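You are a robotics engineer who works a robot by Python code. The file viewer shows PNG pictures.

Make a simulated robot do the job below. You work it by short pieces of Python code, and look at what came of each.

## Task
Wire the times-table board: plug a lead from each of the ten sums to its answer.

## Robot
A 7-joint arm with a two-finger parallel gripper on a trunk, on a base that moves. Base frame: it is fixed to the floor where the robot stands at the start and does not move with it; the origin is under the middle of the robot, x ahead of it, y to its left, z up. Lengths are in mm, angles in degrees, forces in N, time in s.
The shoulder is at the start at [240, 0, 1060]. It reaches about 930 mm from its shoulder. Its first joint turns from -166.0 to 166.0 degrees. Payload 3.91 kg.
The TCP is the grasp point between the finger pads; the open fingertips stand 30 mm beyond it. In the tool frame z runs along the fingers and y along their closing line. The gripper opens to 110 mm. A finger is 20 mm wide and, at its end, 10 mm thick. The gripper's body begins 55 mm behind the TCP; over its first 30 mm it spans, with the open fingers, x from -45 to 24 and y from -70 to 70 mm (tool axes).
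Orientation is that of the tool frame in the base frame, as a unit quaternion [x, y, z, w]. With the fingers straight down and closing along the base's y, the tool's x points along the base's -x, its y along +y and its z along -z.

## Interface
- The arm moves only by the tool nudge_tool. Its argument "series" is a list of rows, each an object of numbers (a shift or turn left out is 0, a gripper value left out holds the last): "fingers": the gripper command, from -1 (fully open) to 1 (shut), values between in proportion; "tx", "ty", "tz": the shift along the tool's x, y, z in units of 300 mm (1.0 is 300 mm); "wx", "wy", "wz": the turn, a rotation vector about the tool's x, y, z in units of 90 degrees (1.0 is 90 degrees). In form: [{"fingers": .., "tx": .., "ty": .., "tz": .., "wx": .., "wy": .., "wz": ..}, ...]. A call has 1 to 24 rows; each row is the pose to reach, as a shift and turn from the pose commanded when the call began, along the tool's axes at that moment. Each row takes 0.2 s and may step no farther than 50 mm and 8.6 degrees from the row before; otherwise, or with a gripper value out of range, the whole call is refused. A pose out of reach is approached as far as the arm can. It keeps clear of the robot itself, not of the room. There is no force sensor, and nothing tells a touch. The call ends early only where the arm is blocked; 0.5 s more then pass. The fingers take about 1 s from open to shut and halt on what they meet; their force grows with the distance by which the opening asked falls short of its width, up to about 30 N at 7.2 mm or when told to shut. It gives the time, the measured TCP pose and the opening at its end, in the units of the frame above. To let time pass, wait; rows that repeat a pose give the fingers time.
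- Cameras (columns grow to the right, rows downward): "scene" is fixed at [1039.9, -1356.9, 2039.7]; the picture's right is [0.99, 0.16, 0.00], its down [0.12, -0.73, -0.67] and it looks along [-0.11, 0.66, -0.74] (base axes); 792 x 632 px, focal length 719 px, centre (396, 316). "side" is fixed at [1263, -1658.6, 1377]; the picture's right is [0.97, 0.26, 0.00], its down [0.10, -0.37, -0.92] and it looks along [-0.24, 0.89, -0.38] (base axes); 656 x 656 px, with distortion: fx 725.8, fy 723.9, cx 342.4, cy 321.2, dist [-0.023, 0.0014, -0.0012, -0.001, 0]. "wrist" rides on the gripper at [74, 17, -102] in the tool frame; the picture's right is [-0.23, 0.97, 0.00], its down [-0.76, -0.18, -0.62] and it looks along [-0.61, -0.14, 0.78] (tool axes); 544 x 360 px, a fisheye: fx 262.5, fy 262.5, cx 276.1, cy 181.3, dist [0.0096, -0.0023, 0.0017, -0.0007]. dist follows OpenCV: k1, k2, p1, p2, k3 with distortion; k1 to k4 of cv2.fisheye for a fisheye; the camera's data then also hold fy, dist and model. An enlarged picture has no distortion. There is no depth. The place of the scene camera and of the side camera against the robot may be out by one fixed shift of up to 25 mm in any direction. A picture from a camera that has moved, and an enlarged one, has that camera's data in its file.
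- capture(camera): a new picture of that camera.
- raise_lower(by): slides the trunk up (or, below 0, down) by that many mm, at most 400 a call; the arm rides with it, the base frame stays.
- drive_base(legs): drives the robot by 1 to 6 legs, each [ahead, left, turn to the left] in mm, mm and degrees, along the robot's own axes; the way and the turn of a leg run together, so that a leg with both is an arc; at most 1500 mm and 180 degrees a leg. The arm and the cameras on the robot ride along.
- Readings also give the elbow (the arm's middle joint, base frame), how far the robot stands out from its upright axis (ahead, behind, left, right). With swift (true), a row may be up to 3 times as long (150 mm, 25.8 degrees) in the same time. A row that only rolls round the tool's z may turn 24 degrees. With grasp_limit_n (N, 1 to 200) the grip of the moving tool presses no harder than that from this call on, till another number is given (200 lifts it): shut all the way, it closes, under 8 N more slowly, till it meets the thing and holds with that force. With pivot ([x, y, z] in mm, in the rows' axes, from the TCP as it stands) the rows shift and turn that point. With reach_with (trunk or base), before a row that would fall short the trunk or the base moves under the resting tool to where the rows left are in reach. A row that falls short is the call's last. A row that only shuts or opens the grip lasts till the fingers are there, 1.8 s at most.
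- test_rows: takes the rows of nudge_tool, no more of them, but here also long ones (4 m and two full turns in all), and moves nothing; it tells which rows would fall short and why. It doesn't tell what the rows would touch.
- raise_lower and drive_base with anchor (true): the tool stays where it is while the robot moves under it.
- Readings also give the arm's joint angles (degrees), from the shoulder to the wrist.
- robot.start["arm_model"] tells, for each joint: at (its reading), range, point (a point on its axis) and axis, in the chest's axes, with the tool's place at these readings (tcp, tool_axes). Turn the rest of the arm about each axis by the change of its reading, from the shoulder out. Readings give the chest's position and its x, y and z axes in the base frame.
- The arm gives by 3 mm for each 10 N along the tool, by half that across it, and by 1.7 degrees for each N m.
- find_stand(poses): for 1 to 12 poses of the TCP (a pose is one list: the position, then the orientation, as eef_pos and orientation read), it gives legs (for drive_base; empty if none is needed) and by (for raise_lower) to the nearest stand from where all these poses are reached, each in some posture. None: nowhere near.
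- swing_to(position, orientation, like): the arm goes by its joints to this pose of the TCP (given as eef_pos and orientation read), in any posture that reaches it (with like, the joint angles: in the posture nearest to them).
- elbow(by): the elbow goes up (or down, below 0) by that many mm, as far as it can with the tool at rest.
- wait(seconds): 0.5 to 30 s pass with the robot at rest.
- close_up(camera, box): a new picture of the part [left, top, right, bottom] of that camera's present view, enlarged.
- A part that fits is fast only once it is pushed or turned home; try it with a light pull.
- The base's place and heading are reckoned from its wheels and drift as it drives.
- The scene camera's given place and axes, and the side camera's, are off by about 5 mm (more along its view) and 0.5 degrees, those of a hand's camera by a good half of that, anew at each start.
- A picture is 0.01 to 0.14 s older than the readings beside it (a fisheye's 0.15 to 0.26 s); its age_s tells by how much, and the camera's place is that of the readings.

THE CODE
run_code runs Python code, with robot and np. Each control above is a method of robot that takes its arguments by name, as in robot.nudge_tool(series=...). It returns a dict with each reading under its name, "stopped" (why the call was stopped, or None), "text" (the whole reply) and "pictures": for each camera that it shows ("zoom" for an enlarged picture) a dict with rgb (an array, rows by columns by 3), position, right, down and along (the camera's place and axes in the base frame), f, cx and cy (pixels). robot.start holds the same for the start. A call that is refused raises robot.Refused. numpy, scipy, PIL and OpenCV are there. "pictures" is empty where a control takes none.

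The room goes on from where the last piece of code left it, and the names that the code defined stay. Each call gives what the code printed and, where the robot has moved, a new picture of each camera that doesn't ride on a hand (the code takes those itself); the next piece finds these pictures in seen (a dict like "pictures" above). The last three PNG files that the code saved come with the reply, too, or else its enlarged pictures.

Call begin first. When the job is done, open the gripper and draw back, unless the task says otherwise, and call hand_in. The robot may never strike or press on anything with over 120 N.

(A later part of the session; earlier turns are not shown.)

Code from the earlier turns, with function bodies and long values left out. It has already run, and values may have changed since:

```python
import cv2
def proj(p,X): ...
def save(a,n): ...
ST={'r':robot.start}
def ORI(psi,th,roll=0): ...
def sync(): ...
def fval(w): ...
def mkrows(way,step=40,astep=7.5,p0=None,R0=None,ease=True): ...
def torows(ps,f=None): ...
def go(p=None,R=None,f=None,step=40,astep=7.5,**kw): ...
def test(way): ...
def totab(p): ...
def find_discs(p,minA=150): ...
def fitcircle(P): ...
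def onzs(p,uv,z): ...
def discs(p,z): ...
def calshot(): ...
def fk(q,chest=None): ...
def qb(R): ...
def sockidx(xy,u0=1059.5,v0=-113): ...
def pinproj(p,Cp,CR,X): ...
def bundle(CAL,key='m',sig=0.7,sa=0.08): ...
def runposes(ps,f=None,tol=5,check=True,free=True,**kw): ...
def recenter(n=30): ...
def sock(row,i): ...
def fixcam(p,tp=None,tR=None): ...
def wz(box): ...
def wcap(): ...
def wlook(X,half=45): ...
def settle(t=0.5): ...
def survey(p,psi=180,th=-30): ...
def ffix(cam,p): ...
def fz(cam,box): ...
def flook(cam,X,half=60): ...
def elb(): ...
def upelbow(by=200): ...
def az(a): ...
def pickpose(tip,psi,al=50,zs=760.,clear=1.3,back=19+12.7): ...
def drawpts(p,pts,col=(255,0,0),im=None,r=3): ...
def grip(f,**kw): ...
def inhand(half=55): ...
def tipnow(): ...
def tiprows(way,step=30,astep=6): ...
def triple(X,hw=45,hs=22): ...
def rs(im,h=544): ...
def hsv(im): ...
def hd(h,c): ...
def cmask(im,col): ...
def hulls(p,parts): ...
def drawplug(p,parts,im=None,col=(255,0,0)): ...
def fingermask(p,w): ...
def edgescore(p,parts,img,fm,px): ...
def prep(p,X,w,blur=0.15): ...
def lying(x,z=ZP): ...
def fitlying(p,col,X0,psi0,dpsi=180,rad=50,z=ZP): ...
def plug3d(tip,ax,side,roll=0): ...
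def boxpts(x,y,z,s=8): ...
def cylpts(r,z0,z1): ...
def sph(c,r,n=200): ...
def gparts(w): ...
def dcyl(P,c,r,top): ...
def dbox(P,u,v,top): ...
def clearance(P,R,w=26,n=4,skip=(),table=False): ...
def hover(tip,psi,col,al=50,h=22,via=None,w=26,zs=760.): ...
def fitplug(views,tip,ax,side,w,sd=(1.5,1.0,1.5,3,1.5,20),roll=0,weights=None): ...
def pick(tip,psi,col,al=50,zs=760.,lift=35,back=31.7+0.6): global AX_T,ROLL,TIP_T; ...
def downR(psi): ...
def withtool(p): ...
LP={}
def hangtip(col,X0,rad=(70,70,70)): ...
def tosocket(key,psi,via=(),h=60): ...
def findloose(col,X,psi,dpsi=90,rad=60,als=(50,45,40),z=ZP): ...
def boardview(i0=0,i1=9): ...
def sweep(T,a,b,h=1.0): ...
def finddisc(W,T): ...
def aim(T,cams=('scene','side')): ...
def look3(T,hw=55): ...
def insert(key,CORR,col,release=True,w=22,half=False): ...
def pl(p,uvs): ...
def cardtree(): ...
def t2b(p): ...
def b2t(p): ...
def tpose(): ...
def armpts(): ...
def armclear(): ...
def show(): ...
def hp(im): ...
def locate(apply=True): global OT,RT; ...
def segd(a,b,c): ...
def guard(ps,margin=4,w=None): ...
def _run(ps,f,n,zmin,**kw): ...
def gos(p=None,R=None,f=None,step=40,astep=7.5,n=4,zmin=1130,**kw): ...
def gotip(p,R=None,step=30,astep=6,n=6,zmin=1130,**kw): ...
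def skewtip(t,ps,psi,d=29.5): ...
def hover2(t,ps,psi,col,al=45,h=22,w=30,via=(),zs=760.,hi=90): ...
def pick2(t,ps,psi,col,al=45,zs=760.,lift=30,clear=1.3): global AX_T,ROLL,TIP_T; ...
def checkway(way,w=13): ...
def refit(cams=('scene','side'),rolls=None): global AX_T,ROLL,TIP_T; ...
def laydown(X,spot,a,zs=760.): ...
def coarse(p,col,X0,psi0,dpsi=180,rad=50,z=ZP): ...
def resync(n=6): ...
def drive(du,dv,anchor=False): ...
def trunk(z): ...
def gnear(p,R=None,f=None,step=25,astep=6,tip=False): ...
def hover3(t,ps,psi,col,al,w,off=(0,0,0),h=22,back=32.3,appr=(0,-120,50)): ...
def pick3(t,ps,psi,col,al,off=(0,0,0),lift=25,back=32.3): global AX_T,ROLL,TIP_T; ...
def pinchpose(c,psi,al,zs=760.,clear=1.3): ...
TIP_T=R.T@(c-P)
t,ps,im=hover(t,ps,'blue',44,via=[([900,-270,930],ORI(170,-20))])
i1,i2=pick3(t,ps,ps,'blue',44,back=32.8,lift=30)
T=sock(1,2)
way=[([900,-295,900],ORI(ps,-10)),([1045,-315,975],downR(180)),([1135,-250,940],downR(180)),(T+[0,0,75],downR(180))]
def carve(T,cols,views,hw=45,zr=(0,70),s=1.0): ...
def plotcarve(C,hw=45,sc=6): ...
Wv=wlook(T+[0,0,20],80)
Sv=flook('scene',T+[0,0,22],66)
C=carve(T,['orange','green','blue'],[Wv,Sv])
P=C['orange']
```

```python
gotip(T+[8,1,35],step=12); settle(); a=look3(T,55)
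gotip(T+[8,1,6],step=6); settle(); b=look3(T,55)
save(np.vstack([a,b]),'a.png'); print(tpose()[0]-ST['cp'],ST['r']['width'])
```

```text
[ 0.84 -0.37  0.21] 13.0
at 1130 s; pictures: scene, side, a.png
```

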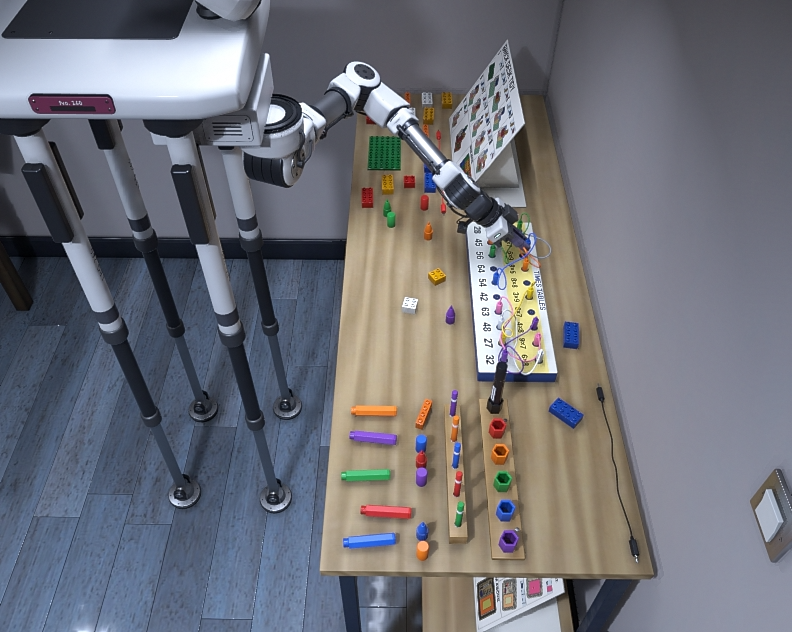

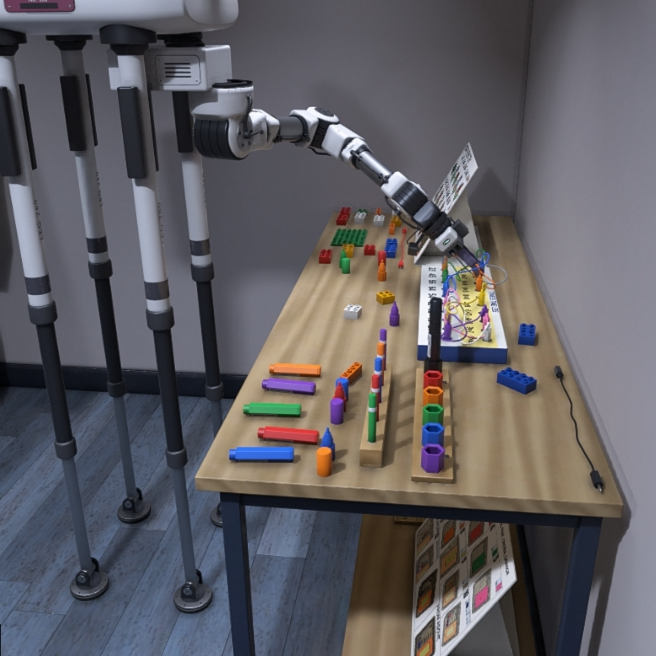

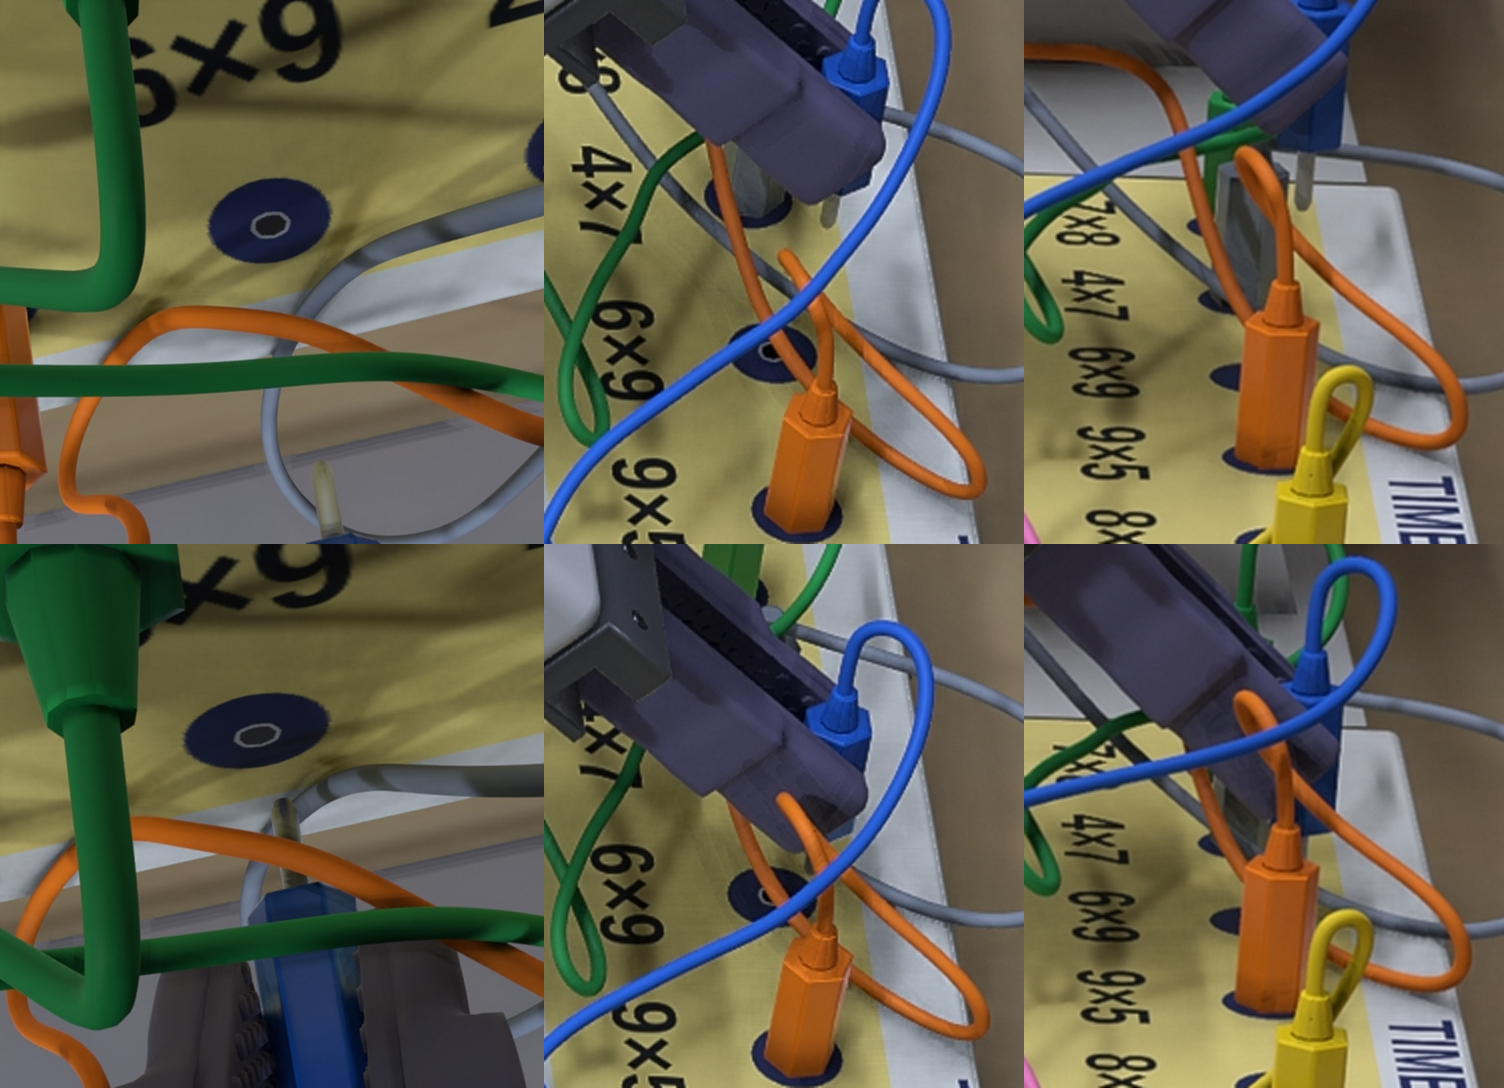

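```python
CORR,im=aim(T); print(CORR)
gotip(T-CORR+[6,1,1.5],step=3,free=False,zmin=0); gotip(T-CORR+[0,0,1.5],step=2,free=False,zmin=0); settle()
print(tpose()[0]-ST['cp']); C2,im2=aim(T); print(C2)
save(im,'a.png'); save(im2,'b.png')
```

```text
fit [-0.39  0.14 -0.64 -0.96 -0.22 15.25] score 102.0
disc 0.81 [-0.01  0.09 -0.05] tip-T [7.85 1.11 6.35] pred [8. 1. 6.] axis [ 0.02 -0.   -1.  ]
[-0.15  0.11  0.35]
[ 0.34  1.05 -0.05]
  fit [ 0.73  0.29 -1.47  0.49 -0.47  7.84] score 98.0
disc 0.73 [-0.15 -0.17 -0.3 ] tip-T [-1.72 -0.23  0.13] pred [ 0.15 -0.11  1.15] axis [-0.01 -0.01 -1.  ]
[-1.87 -0.12 -1.03]
at 1133 s; pictures: scene, side, a.png, b.png
```

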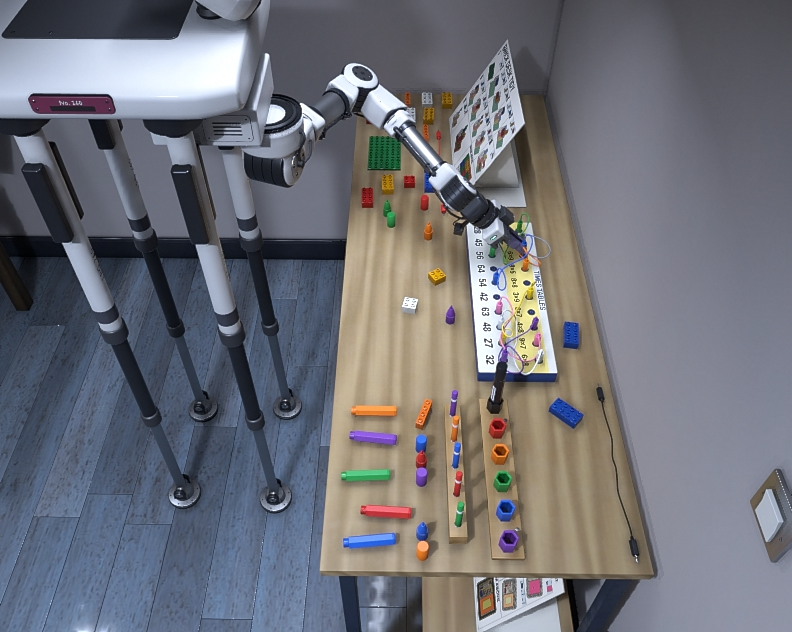

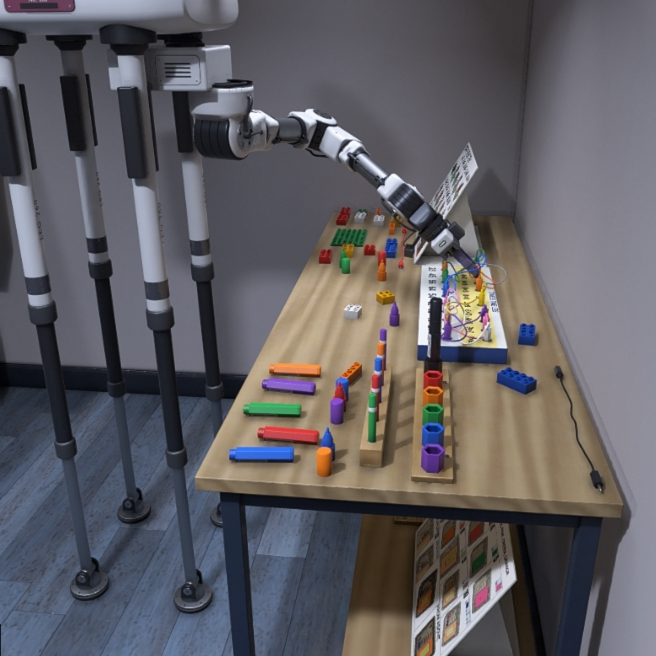

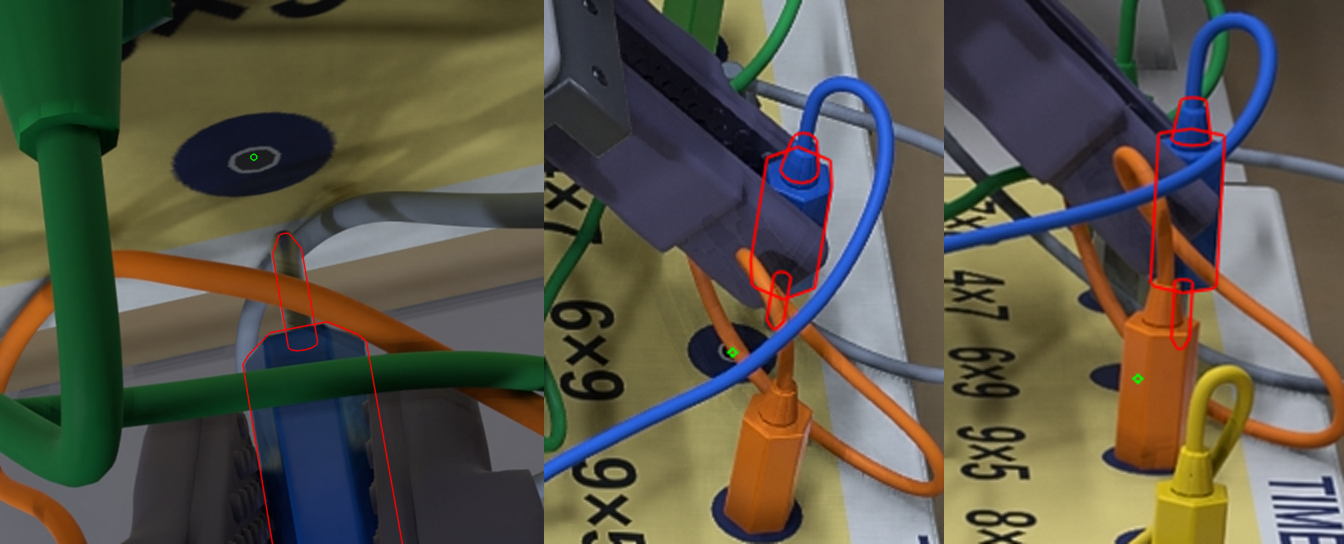

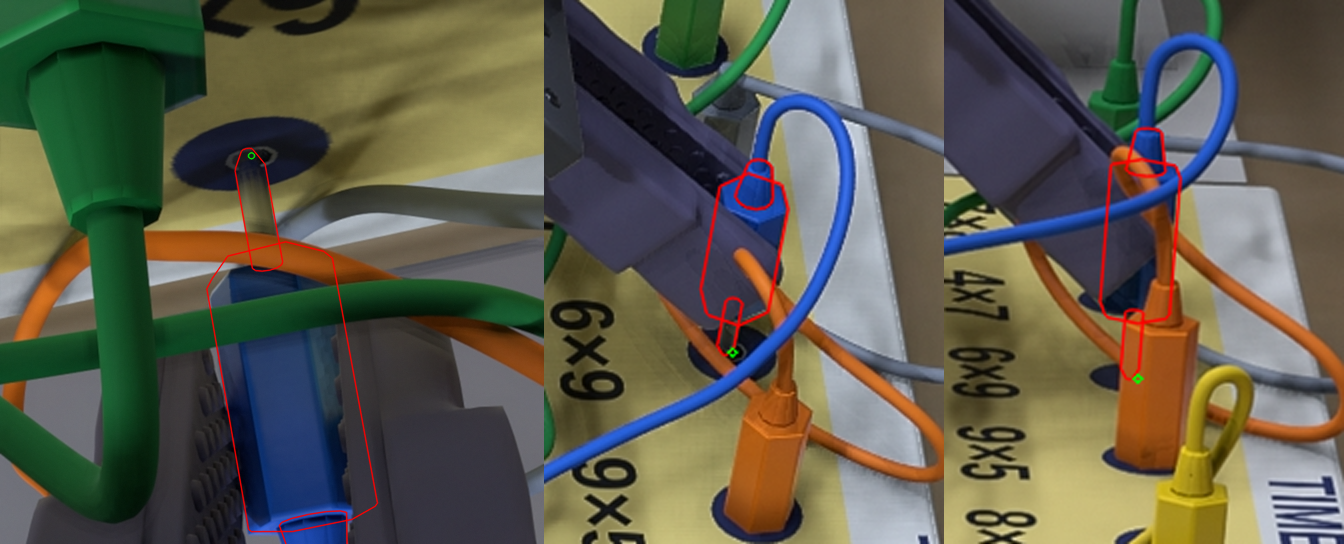

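```python
CORR=np.array([-0.8,0,-0.3])
insert((1,2),CORR,'blue',release=False); save(look3(T,50),'a.png')
```

```text
insert (1, 2) [(-4, 0.5), (-10, 1.3), (-17, 3.3), (-19.5, 5.0), ('pull', -1.1, 'rose', 1.1)] w 13.0
at 1141 s; pictures: scene, side, a.png
```

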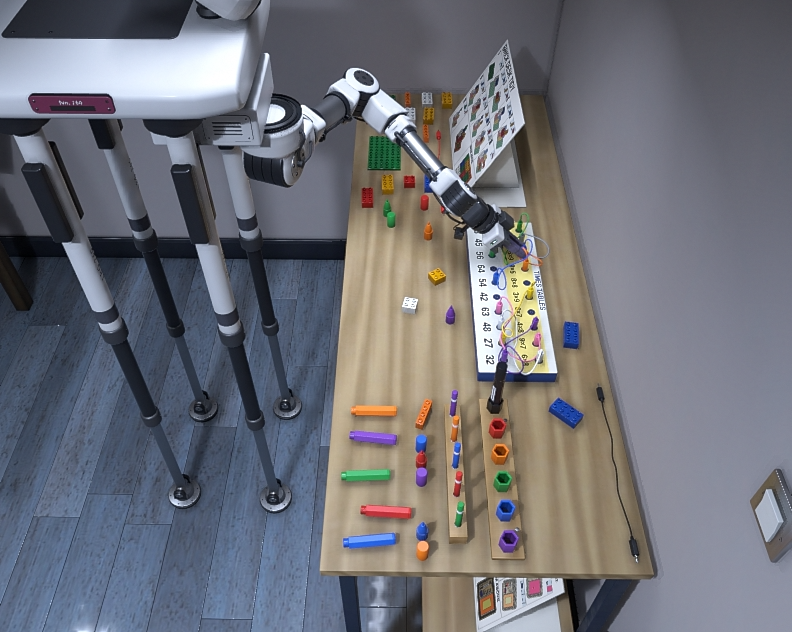

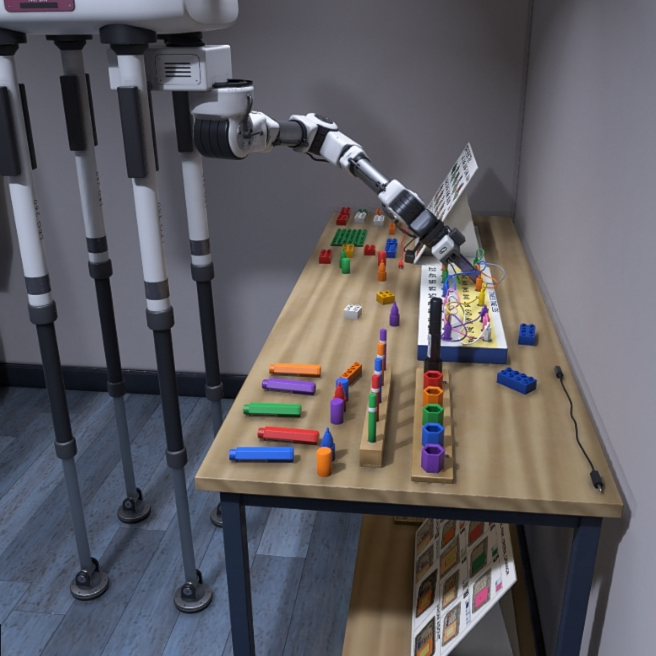

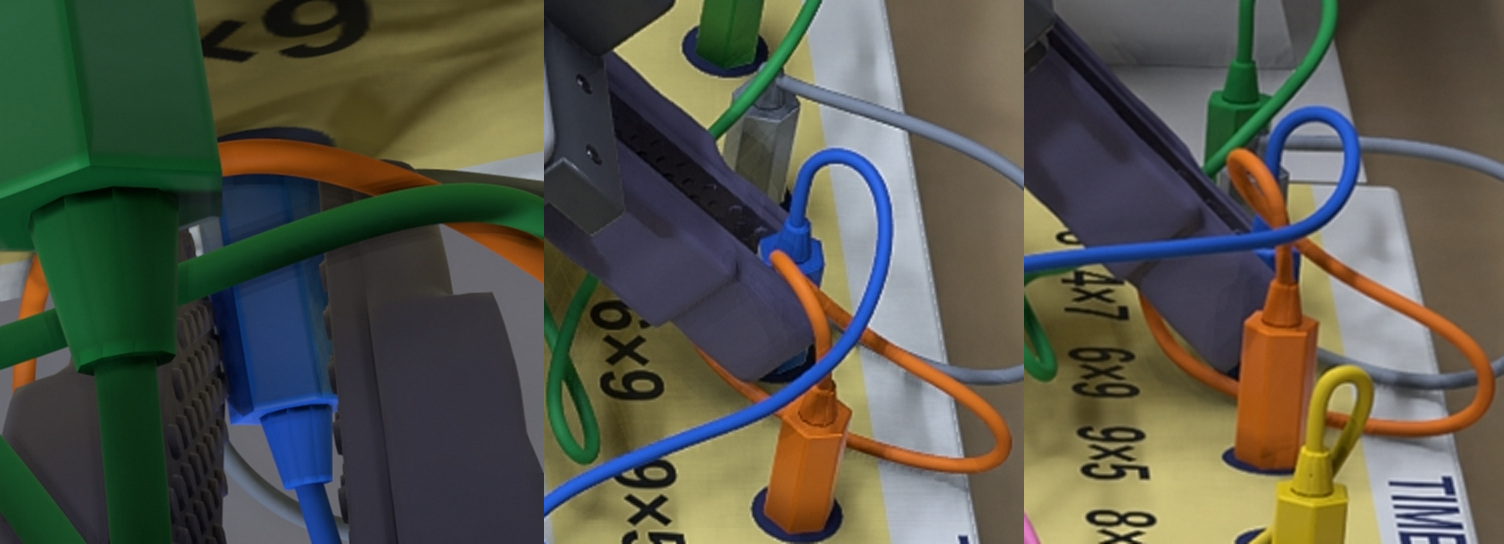

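```python
grip(fval(21)); go(ST['cp']-ST['cR'][:,2]*45,step=10,free=False); settle()
a=look3(T,55)
go(ST['cp']-ST['cR'][:,2]*30+[0,0,50],step=20)
gos([900,-330,980],ORI(170,5)); settle()
save(a,'a.png'); save(boardview(0,6),'b.png'); show()
save(np.hstack([flook('scene',np.array([950,30,780.]),130)['rgb'],flook('side',np.array([950,0,800.]),110)['rgb'][:632]]),'c.png')
```

```text
t 1147.8 tcp [ 900.8 -330.6  978.6] w 21.0 q [-66, 108, 86, 140, -100, -77, -64] elbow [ 744.    6. 1245.] shoulder [ 573. -297. 1131.] {'card': 356, 'pen': 368, 'low': 1073}
at 1148 s; pictures: scene, side, a.png, b.png, c.png
```

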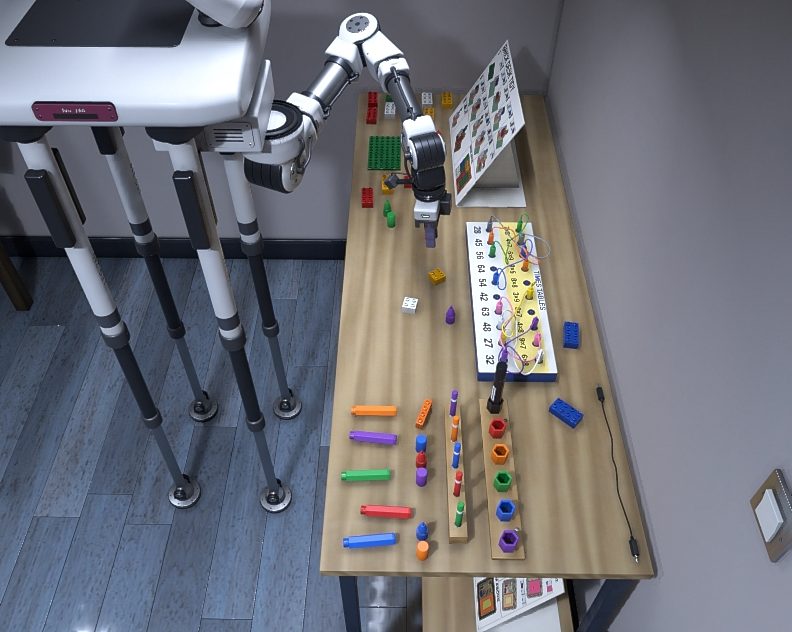

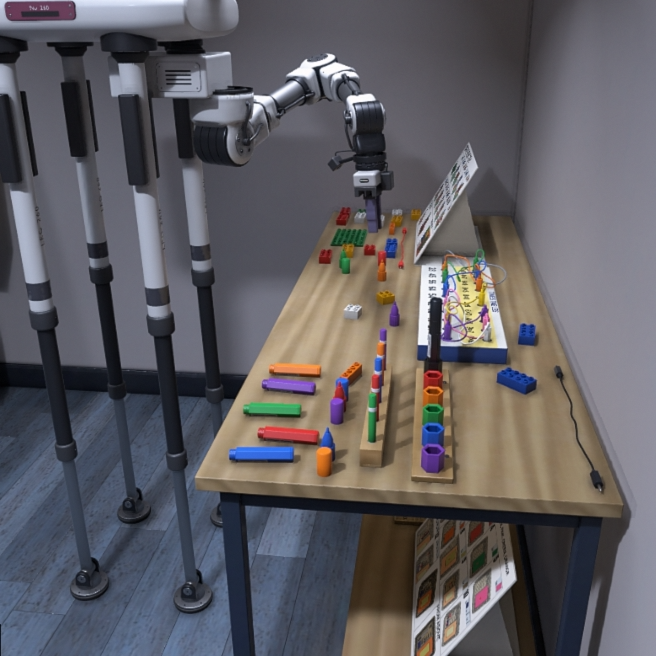

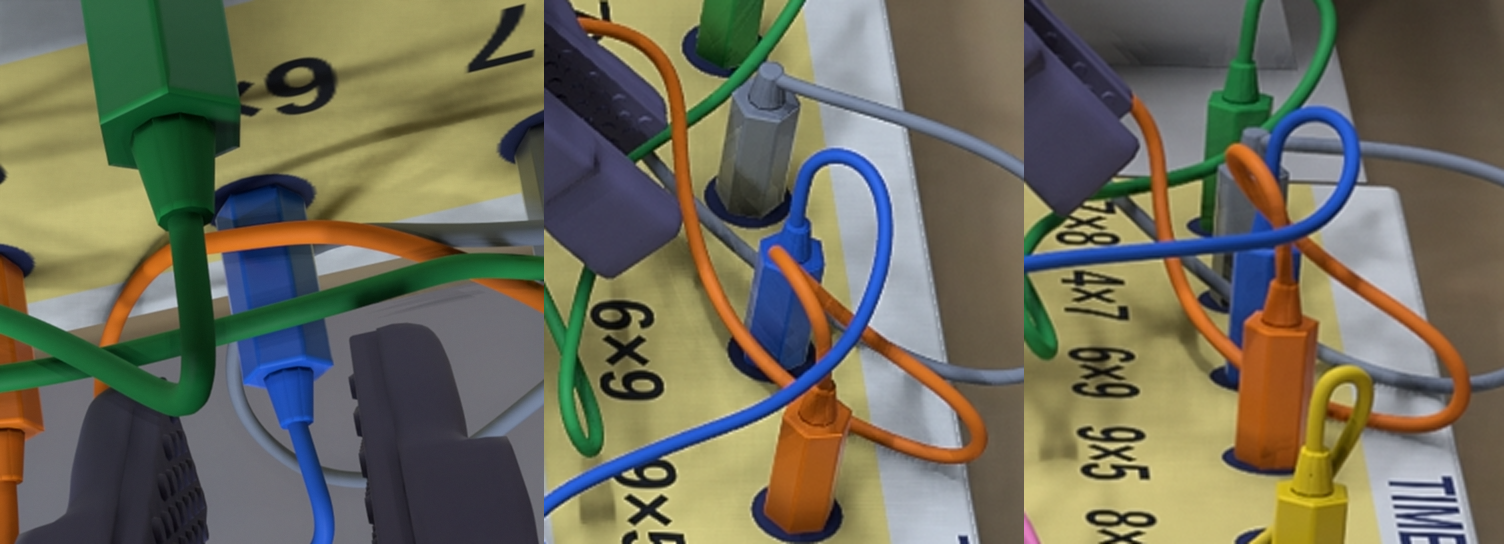

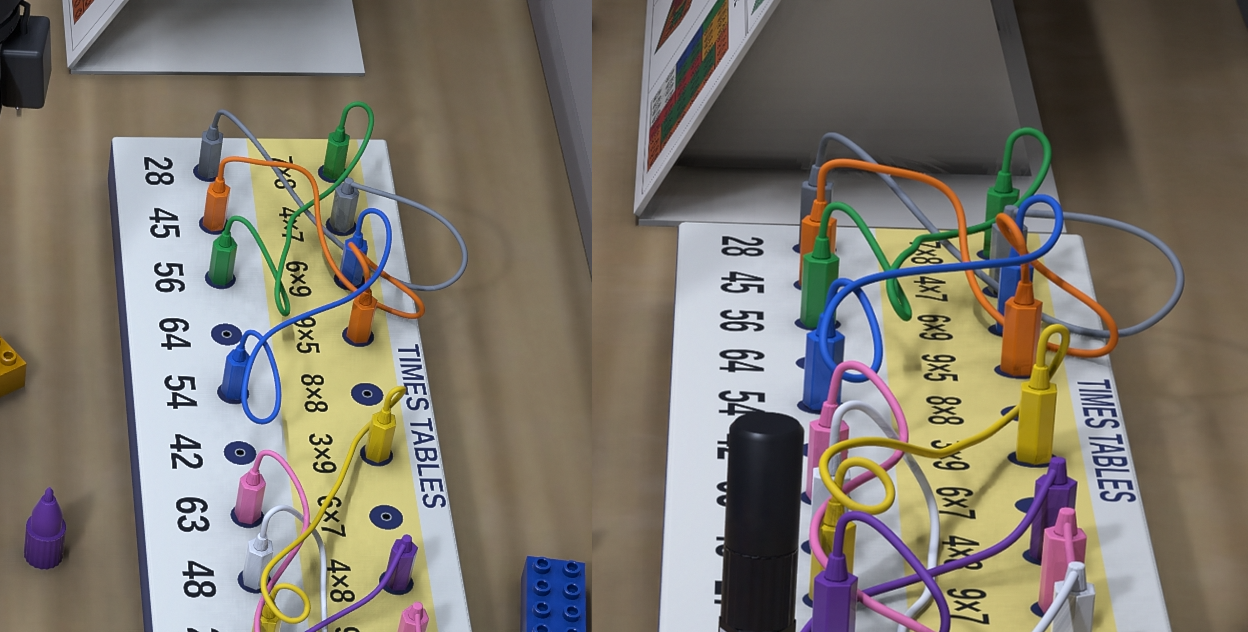

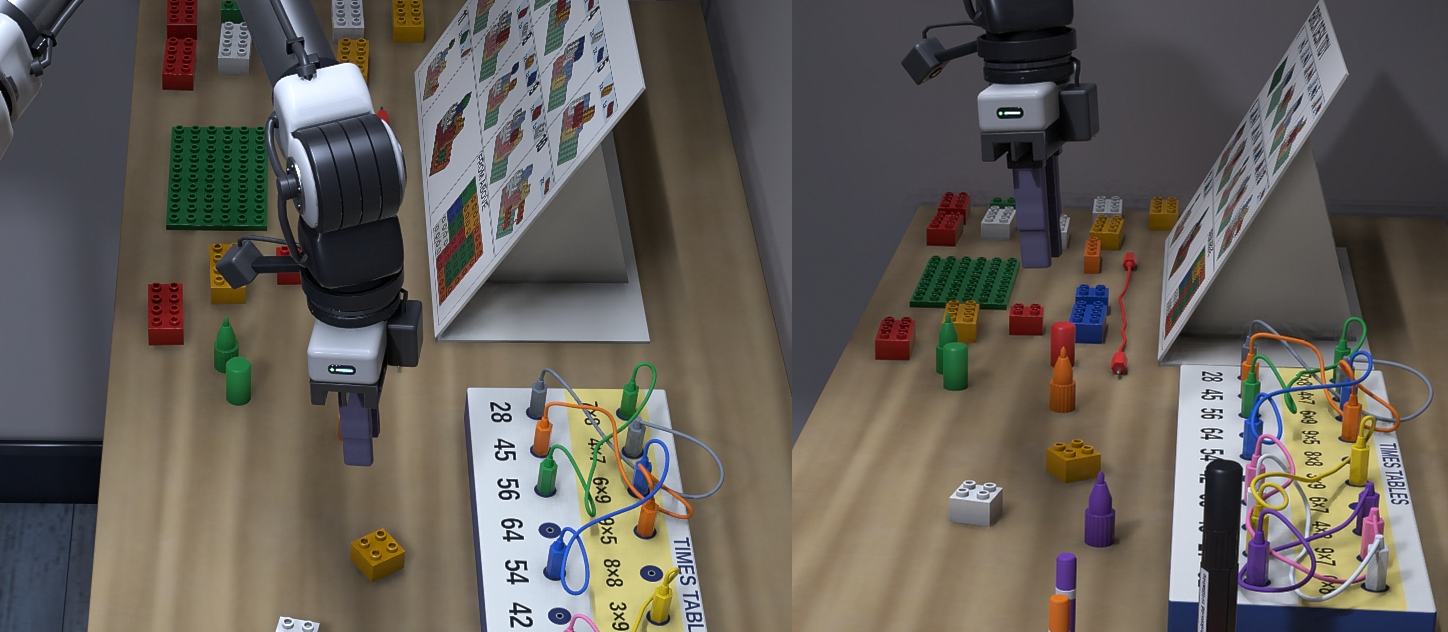

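```python
t,ps=LP['redR']
for psi in (270.7,278,285,292,300):
    for al in (35,40,45):
        P,R=pickpose(skewtip(t,ps,psi),psi,al,back=32.8)
        print(psi,al,clearance(P,R,26 if psi<280 else 32,4))
print([ (j['range']) for j in robot.start['arm_model']['joints']] if 'joints' in robot.start['arm_model'] else robot.start['arm_model'])
```

```text
270.7 35 [(2.8, 'body', 'card'), (9.8, 'fing', 'redcap'), (11.9, 'fing', 'card'), (25.9, 'box', 'bricksL')]
270.7 40 [(2.7, 'body', 'card'), (9.9, 'fing', 'redcap'), (11.4, 'fing', 'card'), (18.9, 'box', 'bricksL')]
270.7 45 [(2.3, 'body', 'card'), (10.1, 'fing', 'redcap'), (10.9, 'fing', 'card'), (11.7, 'box', 'bricksL')]
278 35 [(7.0, 'body', 'card'), (9.2, 'fing', 'redcap'), (12.4, 'fing', 'card'), (25.9, 'box', 'bricksL')]
278 40 [(4.9, 'body', 'card'), (9.2, 'fing', 'redcap'), (12.4, 'fing', 'card'), (18.9, 'box', 'bricksL')]
278 45 [(2.3, 'body', 'card'), (9.2, 'fing', 'redcap'), (11.7, 'box', 'bricksL'), (12.4, 'fing', 'card')]
285 35 [(4.9, 'fing', 'redcap'), (10.0, 'fing', 'card'), (14.7, 'body', 'card'), (25.9, 'box', 'bricksL')]
285 40 [(4.9, 'fing', 'redcap'), (10.0, 'fing', 'card'), (13.0, 'body', 'card'), (18.9, 'box', 'bricksL')]
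285 45 [(4.9, 'fing', 'redcap'), (10.0, 'fing', 'card'), (11.2, 'body', 'card'), (11.7, 'box', 'bricksL')]
292 35 [(2.8, 'fing', 'redcap'), (9.9, 'fing', 'card'), (23.3, 'body', 'card'), (25.9, 'box', 'bricksL')]
292 40 [(2.8, 'fing', 'redcap'), (9.9, 'fing', 'card'), (18.9, 'box', 'bricksL'), (22.1, 'body', 'card')]
292 45 [(2.8, 'fing', 'redcap'), (10.0, 'fing', 'card'), (11.7, 'box', 'bricksL'), (20.8, 'body', 'card')]
300 35 [(0.0, 'fing', 'redcap'), (9.7, 'fing', 'card'), (25.9, 'box', 'bricksL'), (30.8, 'body', 'card')]
300 40 [(0.0, 'fing', 'redcap'), (10.1, 'fing', 'card'), (18.9, 'box', 'bricksL'), (30.5, 'fing', 'bricksL')]
300 45 [(0.0, 'fing', 'redcap'), (10.5, 'fing', 'card'), (11.7, 'box', 'bricksL'), (23.9, 'box', 'brickL3')]
{'at': [4.09, 114.38, 61.12, 117.55, 54.47, 101.49, 48.31], 'range': [[-164.0, 164.0], [-66.0, 124.0], [-147.0, 147.0], [2.0, 147.0], [-164.0, 164.0], [-115.0, 115.0], [-172.0, 172.0]], 'point': [[100.0, 0.0, 100.0], [100.0, 0.0, 0.0], [198.1, -7.0, 44.6], [417.8, -53.7, 164.1], [366.9, -154.1, 207.2], [207.3, -333.2, 255.9], [207.3, -333.2, 185.9]], 'axis': [[0.0, 0.0, -1.0], [-0.0714, -0.9974, 0.0], [0.9085, -0.065, 0.4128], [0.3261, -0.5076, -0.7975], [-0.6519, -0.7316, 0.1992], [0.7466, -0.6653, 0.0001], [0.0001, 0.0, -1.0]], 'slides': [False, False, False, False, False, False, False], 'tcp': [207.3, -333.2, 50.9], 'tool_axes': [[-1.0, 0.0002, -0.0001], [0.0002, 1.0, 0.0], [0.0001, 0.0, -1.0]]}
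at 1148 s; pictures: none, as the robot has not moved
```

```python
psi,al=282,38
P,R=pickpose(skewtip(t,ps,psi),psi,al,back=32.8); print(P,clearance(P,R,26,4))
way=[([900,-150,980],ORI(225,-10)),([915,-20,930],ORI(270,-25)),(P+[-8,0,70],R),(P+[0,0,22],R),(P,R)]
for k in range(1,len(way)+1): print(k,test(way[:k]))
print(test(way+[(P+[0,0,40],R),([935,100,1000],ORI(270,-15)),([930,130,1150],ORI(250,12))]))
```

```text
[946.98  19.5  791.1 ] [(8.5, 'fing', 'redcap'), (10.0, 'body', 'card'), (12.9, 'fing', 'card'), (21.7, 'box', 'bricksL')]
1 every row is in reach
2 every row is in reach
3 every row is in reach
4 every row is in reach
5 every row is in reach
every row is in reach
at 1148 s; pictures: scene, side
```

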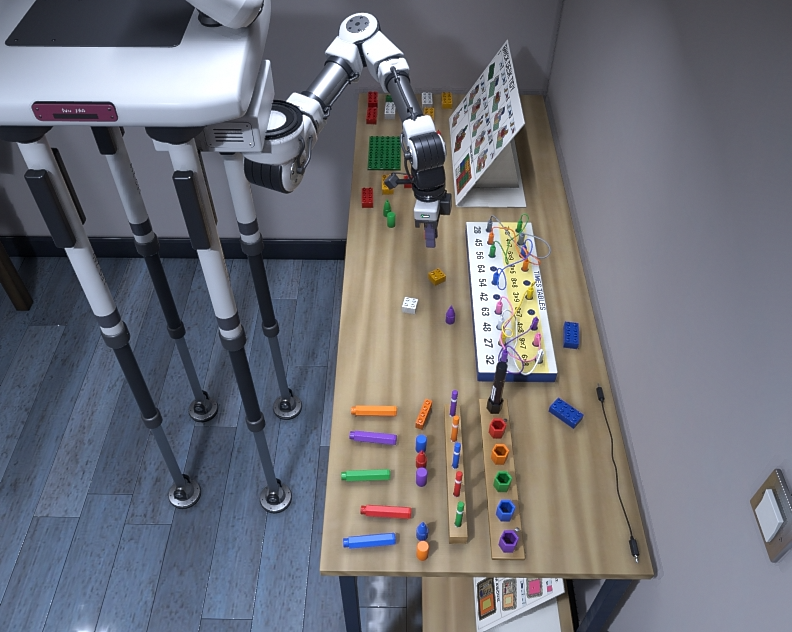

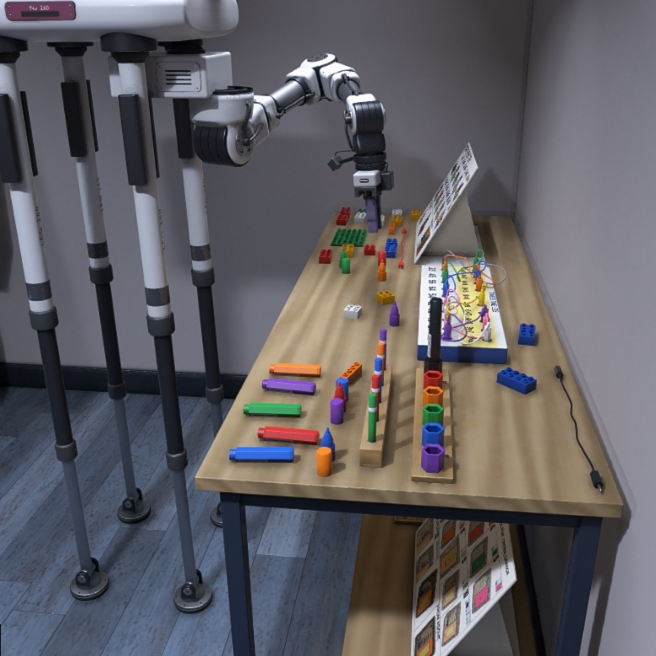

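```python
for p,r in way[:3]:
    gos(p,r,f=fval(26)); show()
settle()
A=wlook(t-az(ps)*25,70); t,ps,im=fitlying(A,'red',t-az(ps)*28,ps,12,10)
save(im,'a.png')
save(np.hstack([flook('scene',np.array([960,30,810.]),100)['rgb'],flook('side',np.array([960,20,830.]),100)['rgb'][:632]]),'c.png')
```

```text
t 1150.3 tcp [ 899.5 -149.8  979.9] w 26.1 q [-90, 106, 90, 126, -113, -82, -78] elbow [ 607.   46. 1232.] shoulder [ 574. -297. 1134.] {'card': 243, 'pen': 518, 'low': 1076} 
t 1152.5 tcp [913.1 -19.8 928.3] w 26.1 q [-98, 97, 99, 104, -121, -79, -90] elbow [ 559.   60. 1176.] shoulder [ 574. -298. 1136.] {'card': 179, 'pen': 541, 'low': 1056} 
t 1155.1 tcp [936.6  20.3 859.6] w 26.1 q [-83, 110, 135, 88, -164, -60, -61] elbow [ 638.   45. 1243.] shoulder [ 574. -297. 1141.] {'card': 136, 'pen': 543, 'low': 963} 
red coarse 0.95 [951.25 -24.89 766.5 ] 270.7437123915772 fine 98.1 [951.1  -24.46 766.5 ] 270.3
at 1156 s; pictures: scene, side, a.png, c.png
```

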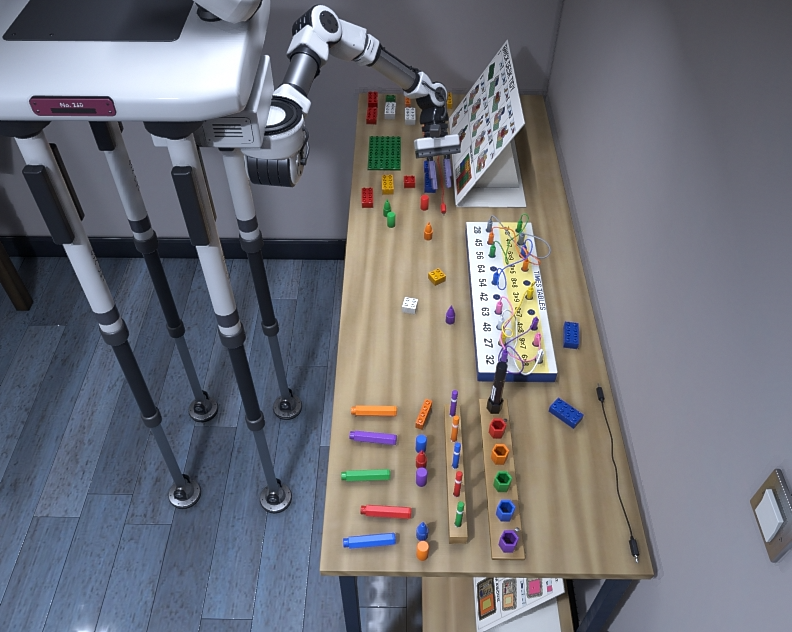

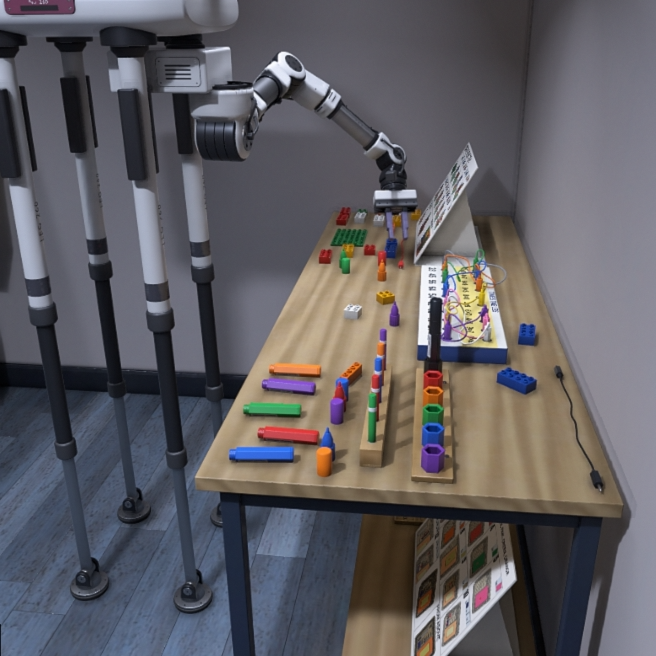

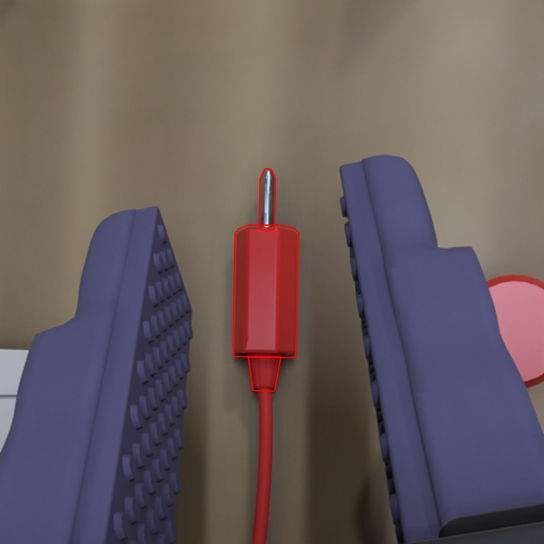

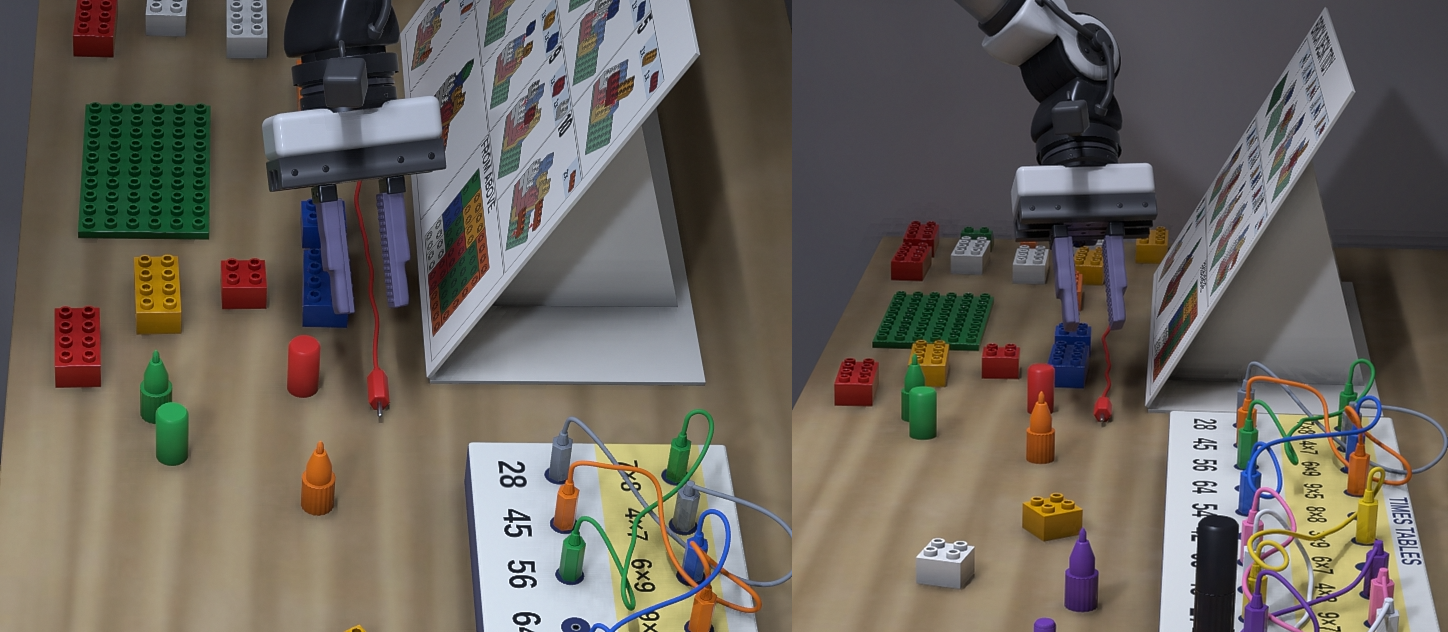

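```python
P,R=pickpose(skewtip(t,ps,psi),psi,al,back=32.8); print(P,clearance(P,R,26,4))
gos(P+[0,0,45],R,step=12); gos(P+[0,0,18],R,step=10); settle(); show(); print(tpose()[0]-ST['cp'])
A=wlook(t-az(ps)*25,58); t,ps,im=fitlying(A,'red',t-az(ps)*28,ps,12,10)
save(im,'a.png')
save(np.hstack([flook('scene',np.array([960,30,800.]),75)['rgb'],flook('side',np.array([960,20,815.]),70)['rgb'][:632]]),'c.png')
```

```text
[948.03  18.63 791.1 ] [(9.4, 'body', 'card'), (9.4, 'fing', 'redcap'), (11.9, 'fing', 'card'), (21.7, 'box', 'bricksL')]
t 1158.0 tcp [947.2  18.  807. ] w 26.1 q [-84, 99, 129, 84, -152, -60, -67] elbow [ 636.   57. 1177.] shoulder [ 574. -297. 1141.] {'card': 101, 'pen': 544, 'low': 912} 
[-0.82 -0.64 -2.1 ]
red coarse 0.82 [949.1  -24.76 766.5 ] 270.3494215010869 fine 99.5 [949.46 -24.08 766.5 ] 270.4
at 1158 s; pictures: scene, side, a.png, c.png
```

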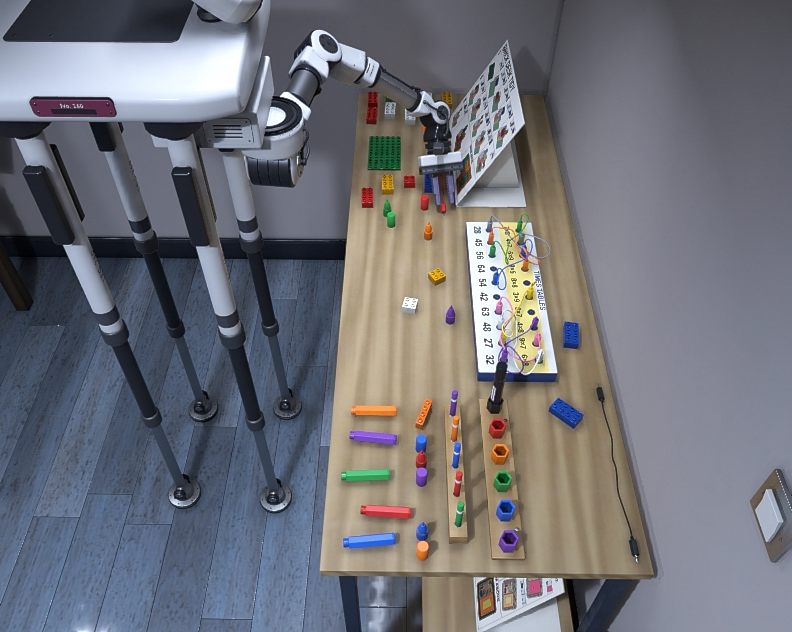

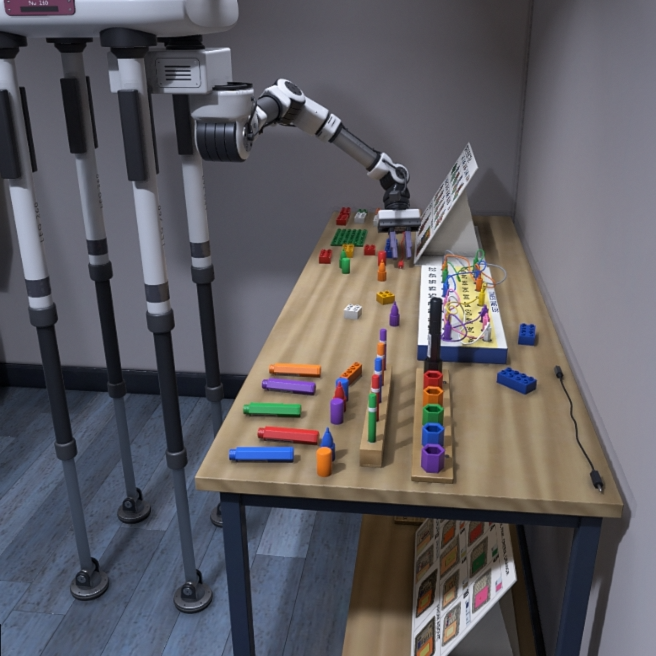

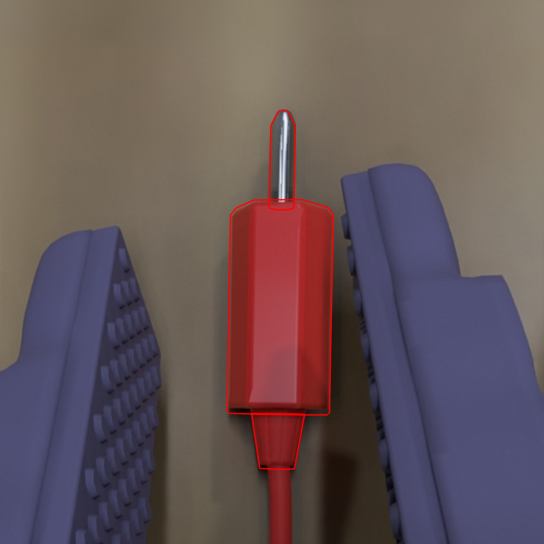

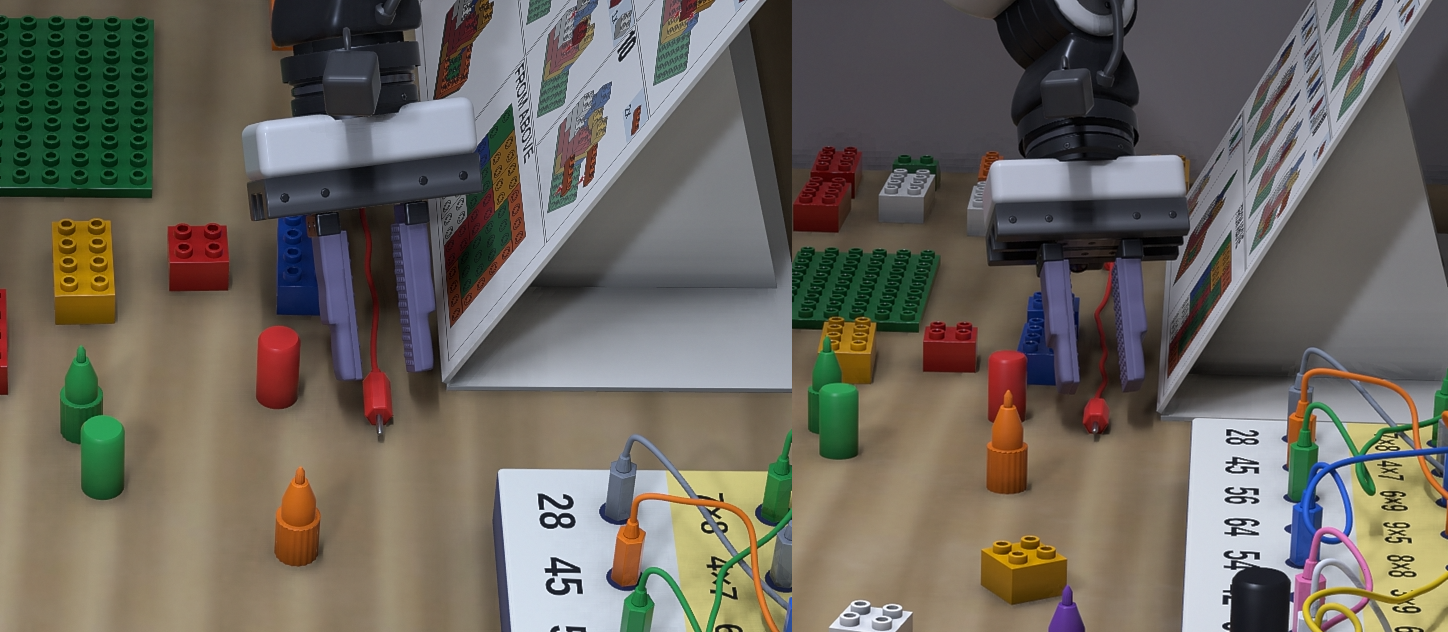

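```python
i1,i2=pick3(t,ps,psi,'red',al,off=np.array([0,0,1.0]),back=32.8,lift=30); save(np.hstack([i1,i2]),'a.png'); show(); print(tpose()[0]-ST['cp'])
save(np.hstack([flook('scene',np.array([960,30,800.]),75)['rgb'],flook('side',np.array([960,20,815.]),70)['rgb'][:632]]),'c.png')
```

```text
red coarse 0.92 [948.96 -24.88 766.5 ] 270.4427327891743 fine 100.9 [948.94 -23.91 766.5 ] 270.5
down e [-0.11 -0.17 -1.4 ] plug moved [-0.52  0.17  0.  ] 0.1 {'card': 92, 'pen': 542, 'low': 894}
w 13.1
  fit [ 0.74 -0.15  0.38  1.79 -1.   -0.34] score 47.0
held [19.74 -0.68 45.93] [ 0.81 -0.02  0.59] w 13.1
t 1162.9 tcp [944.3  19.2 819.2] w 13.1 q [-89, 95, 120, 85, -142, -65, -74] elbow [ 610.   62. 1154.] shoulder [ 574. -297. 1138.] {'card': 108, 'pen': 543, 'low': 924} 
[-2.08  0.22 -1.9 ]
at 1163 s; pictures: scene, side, a.png, c.png
```

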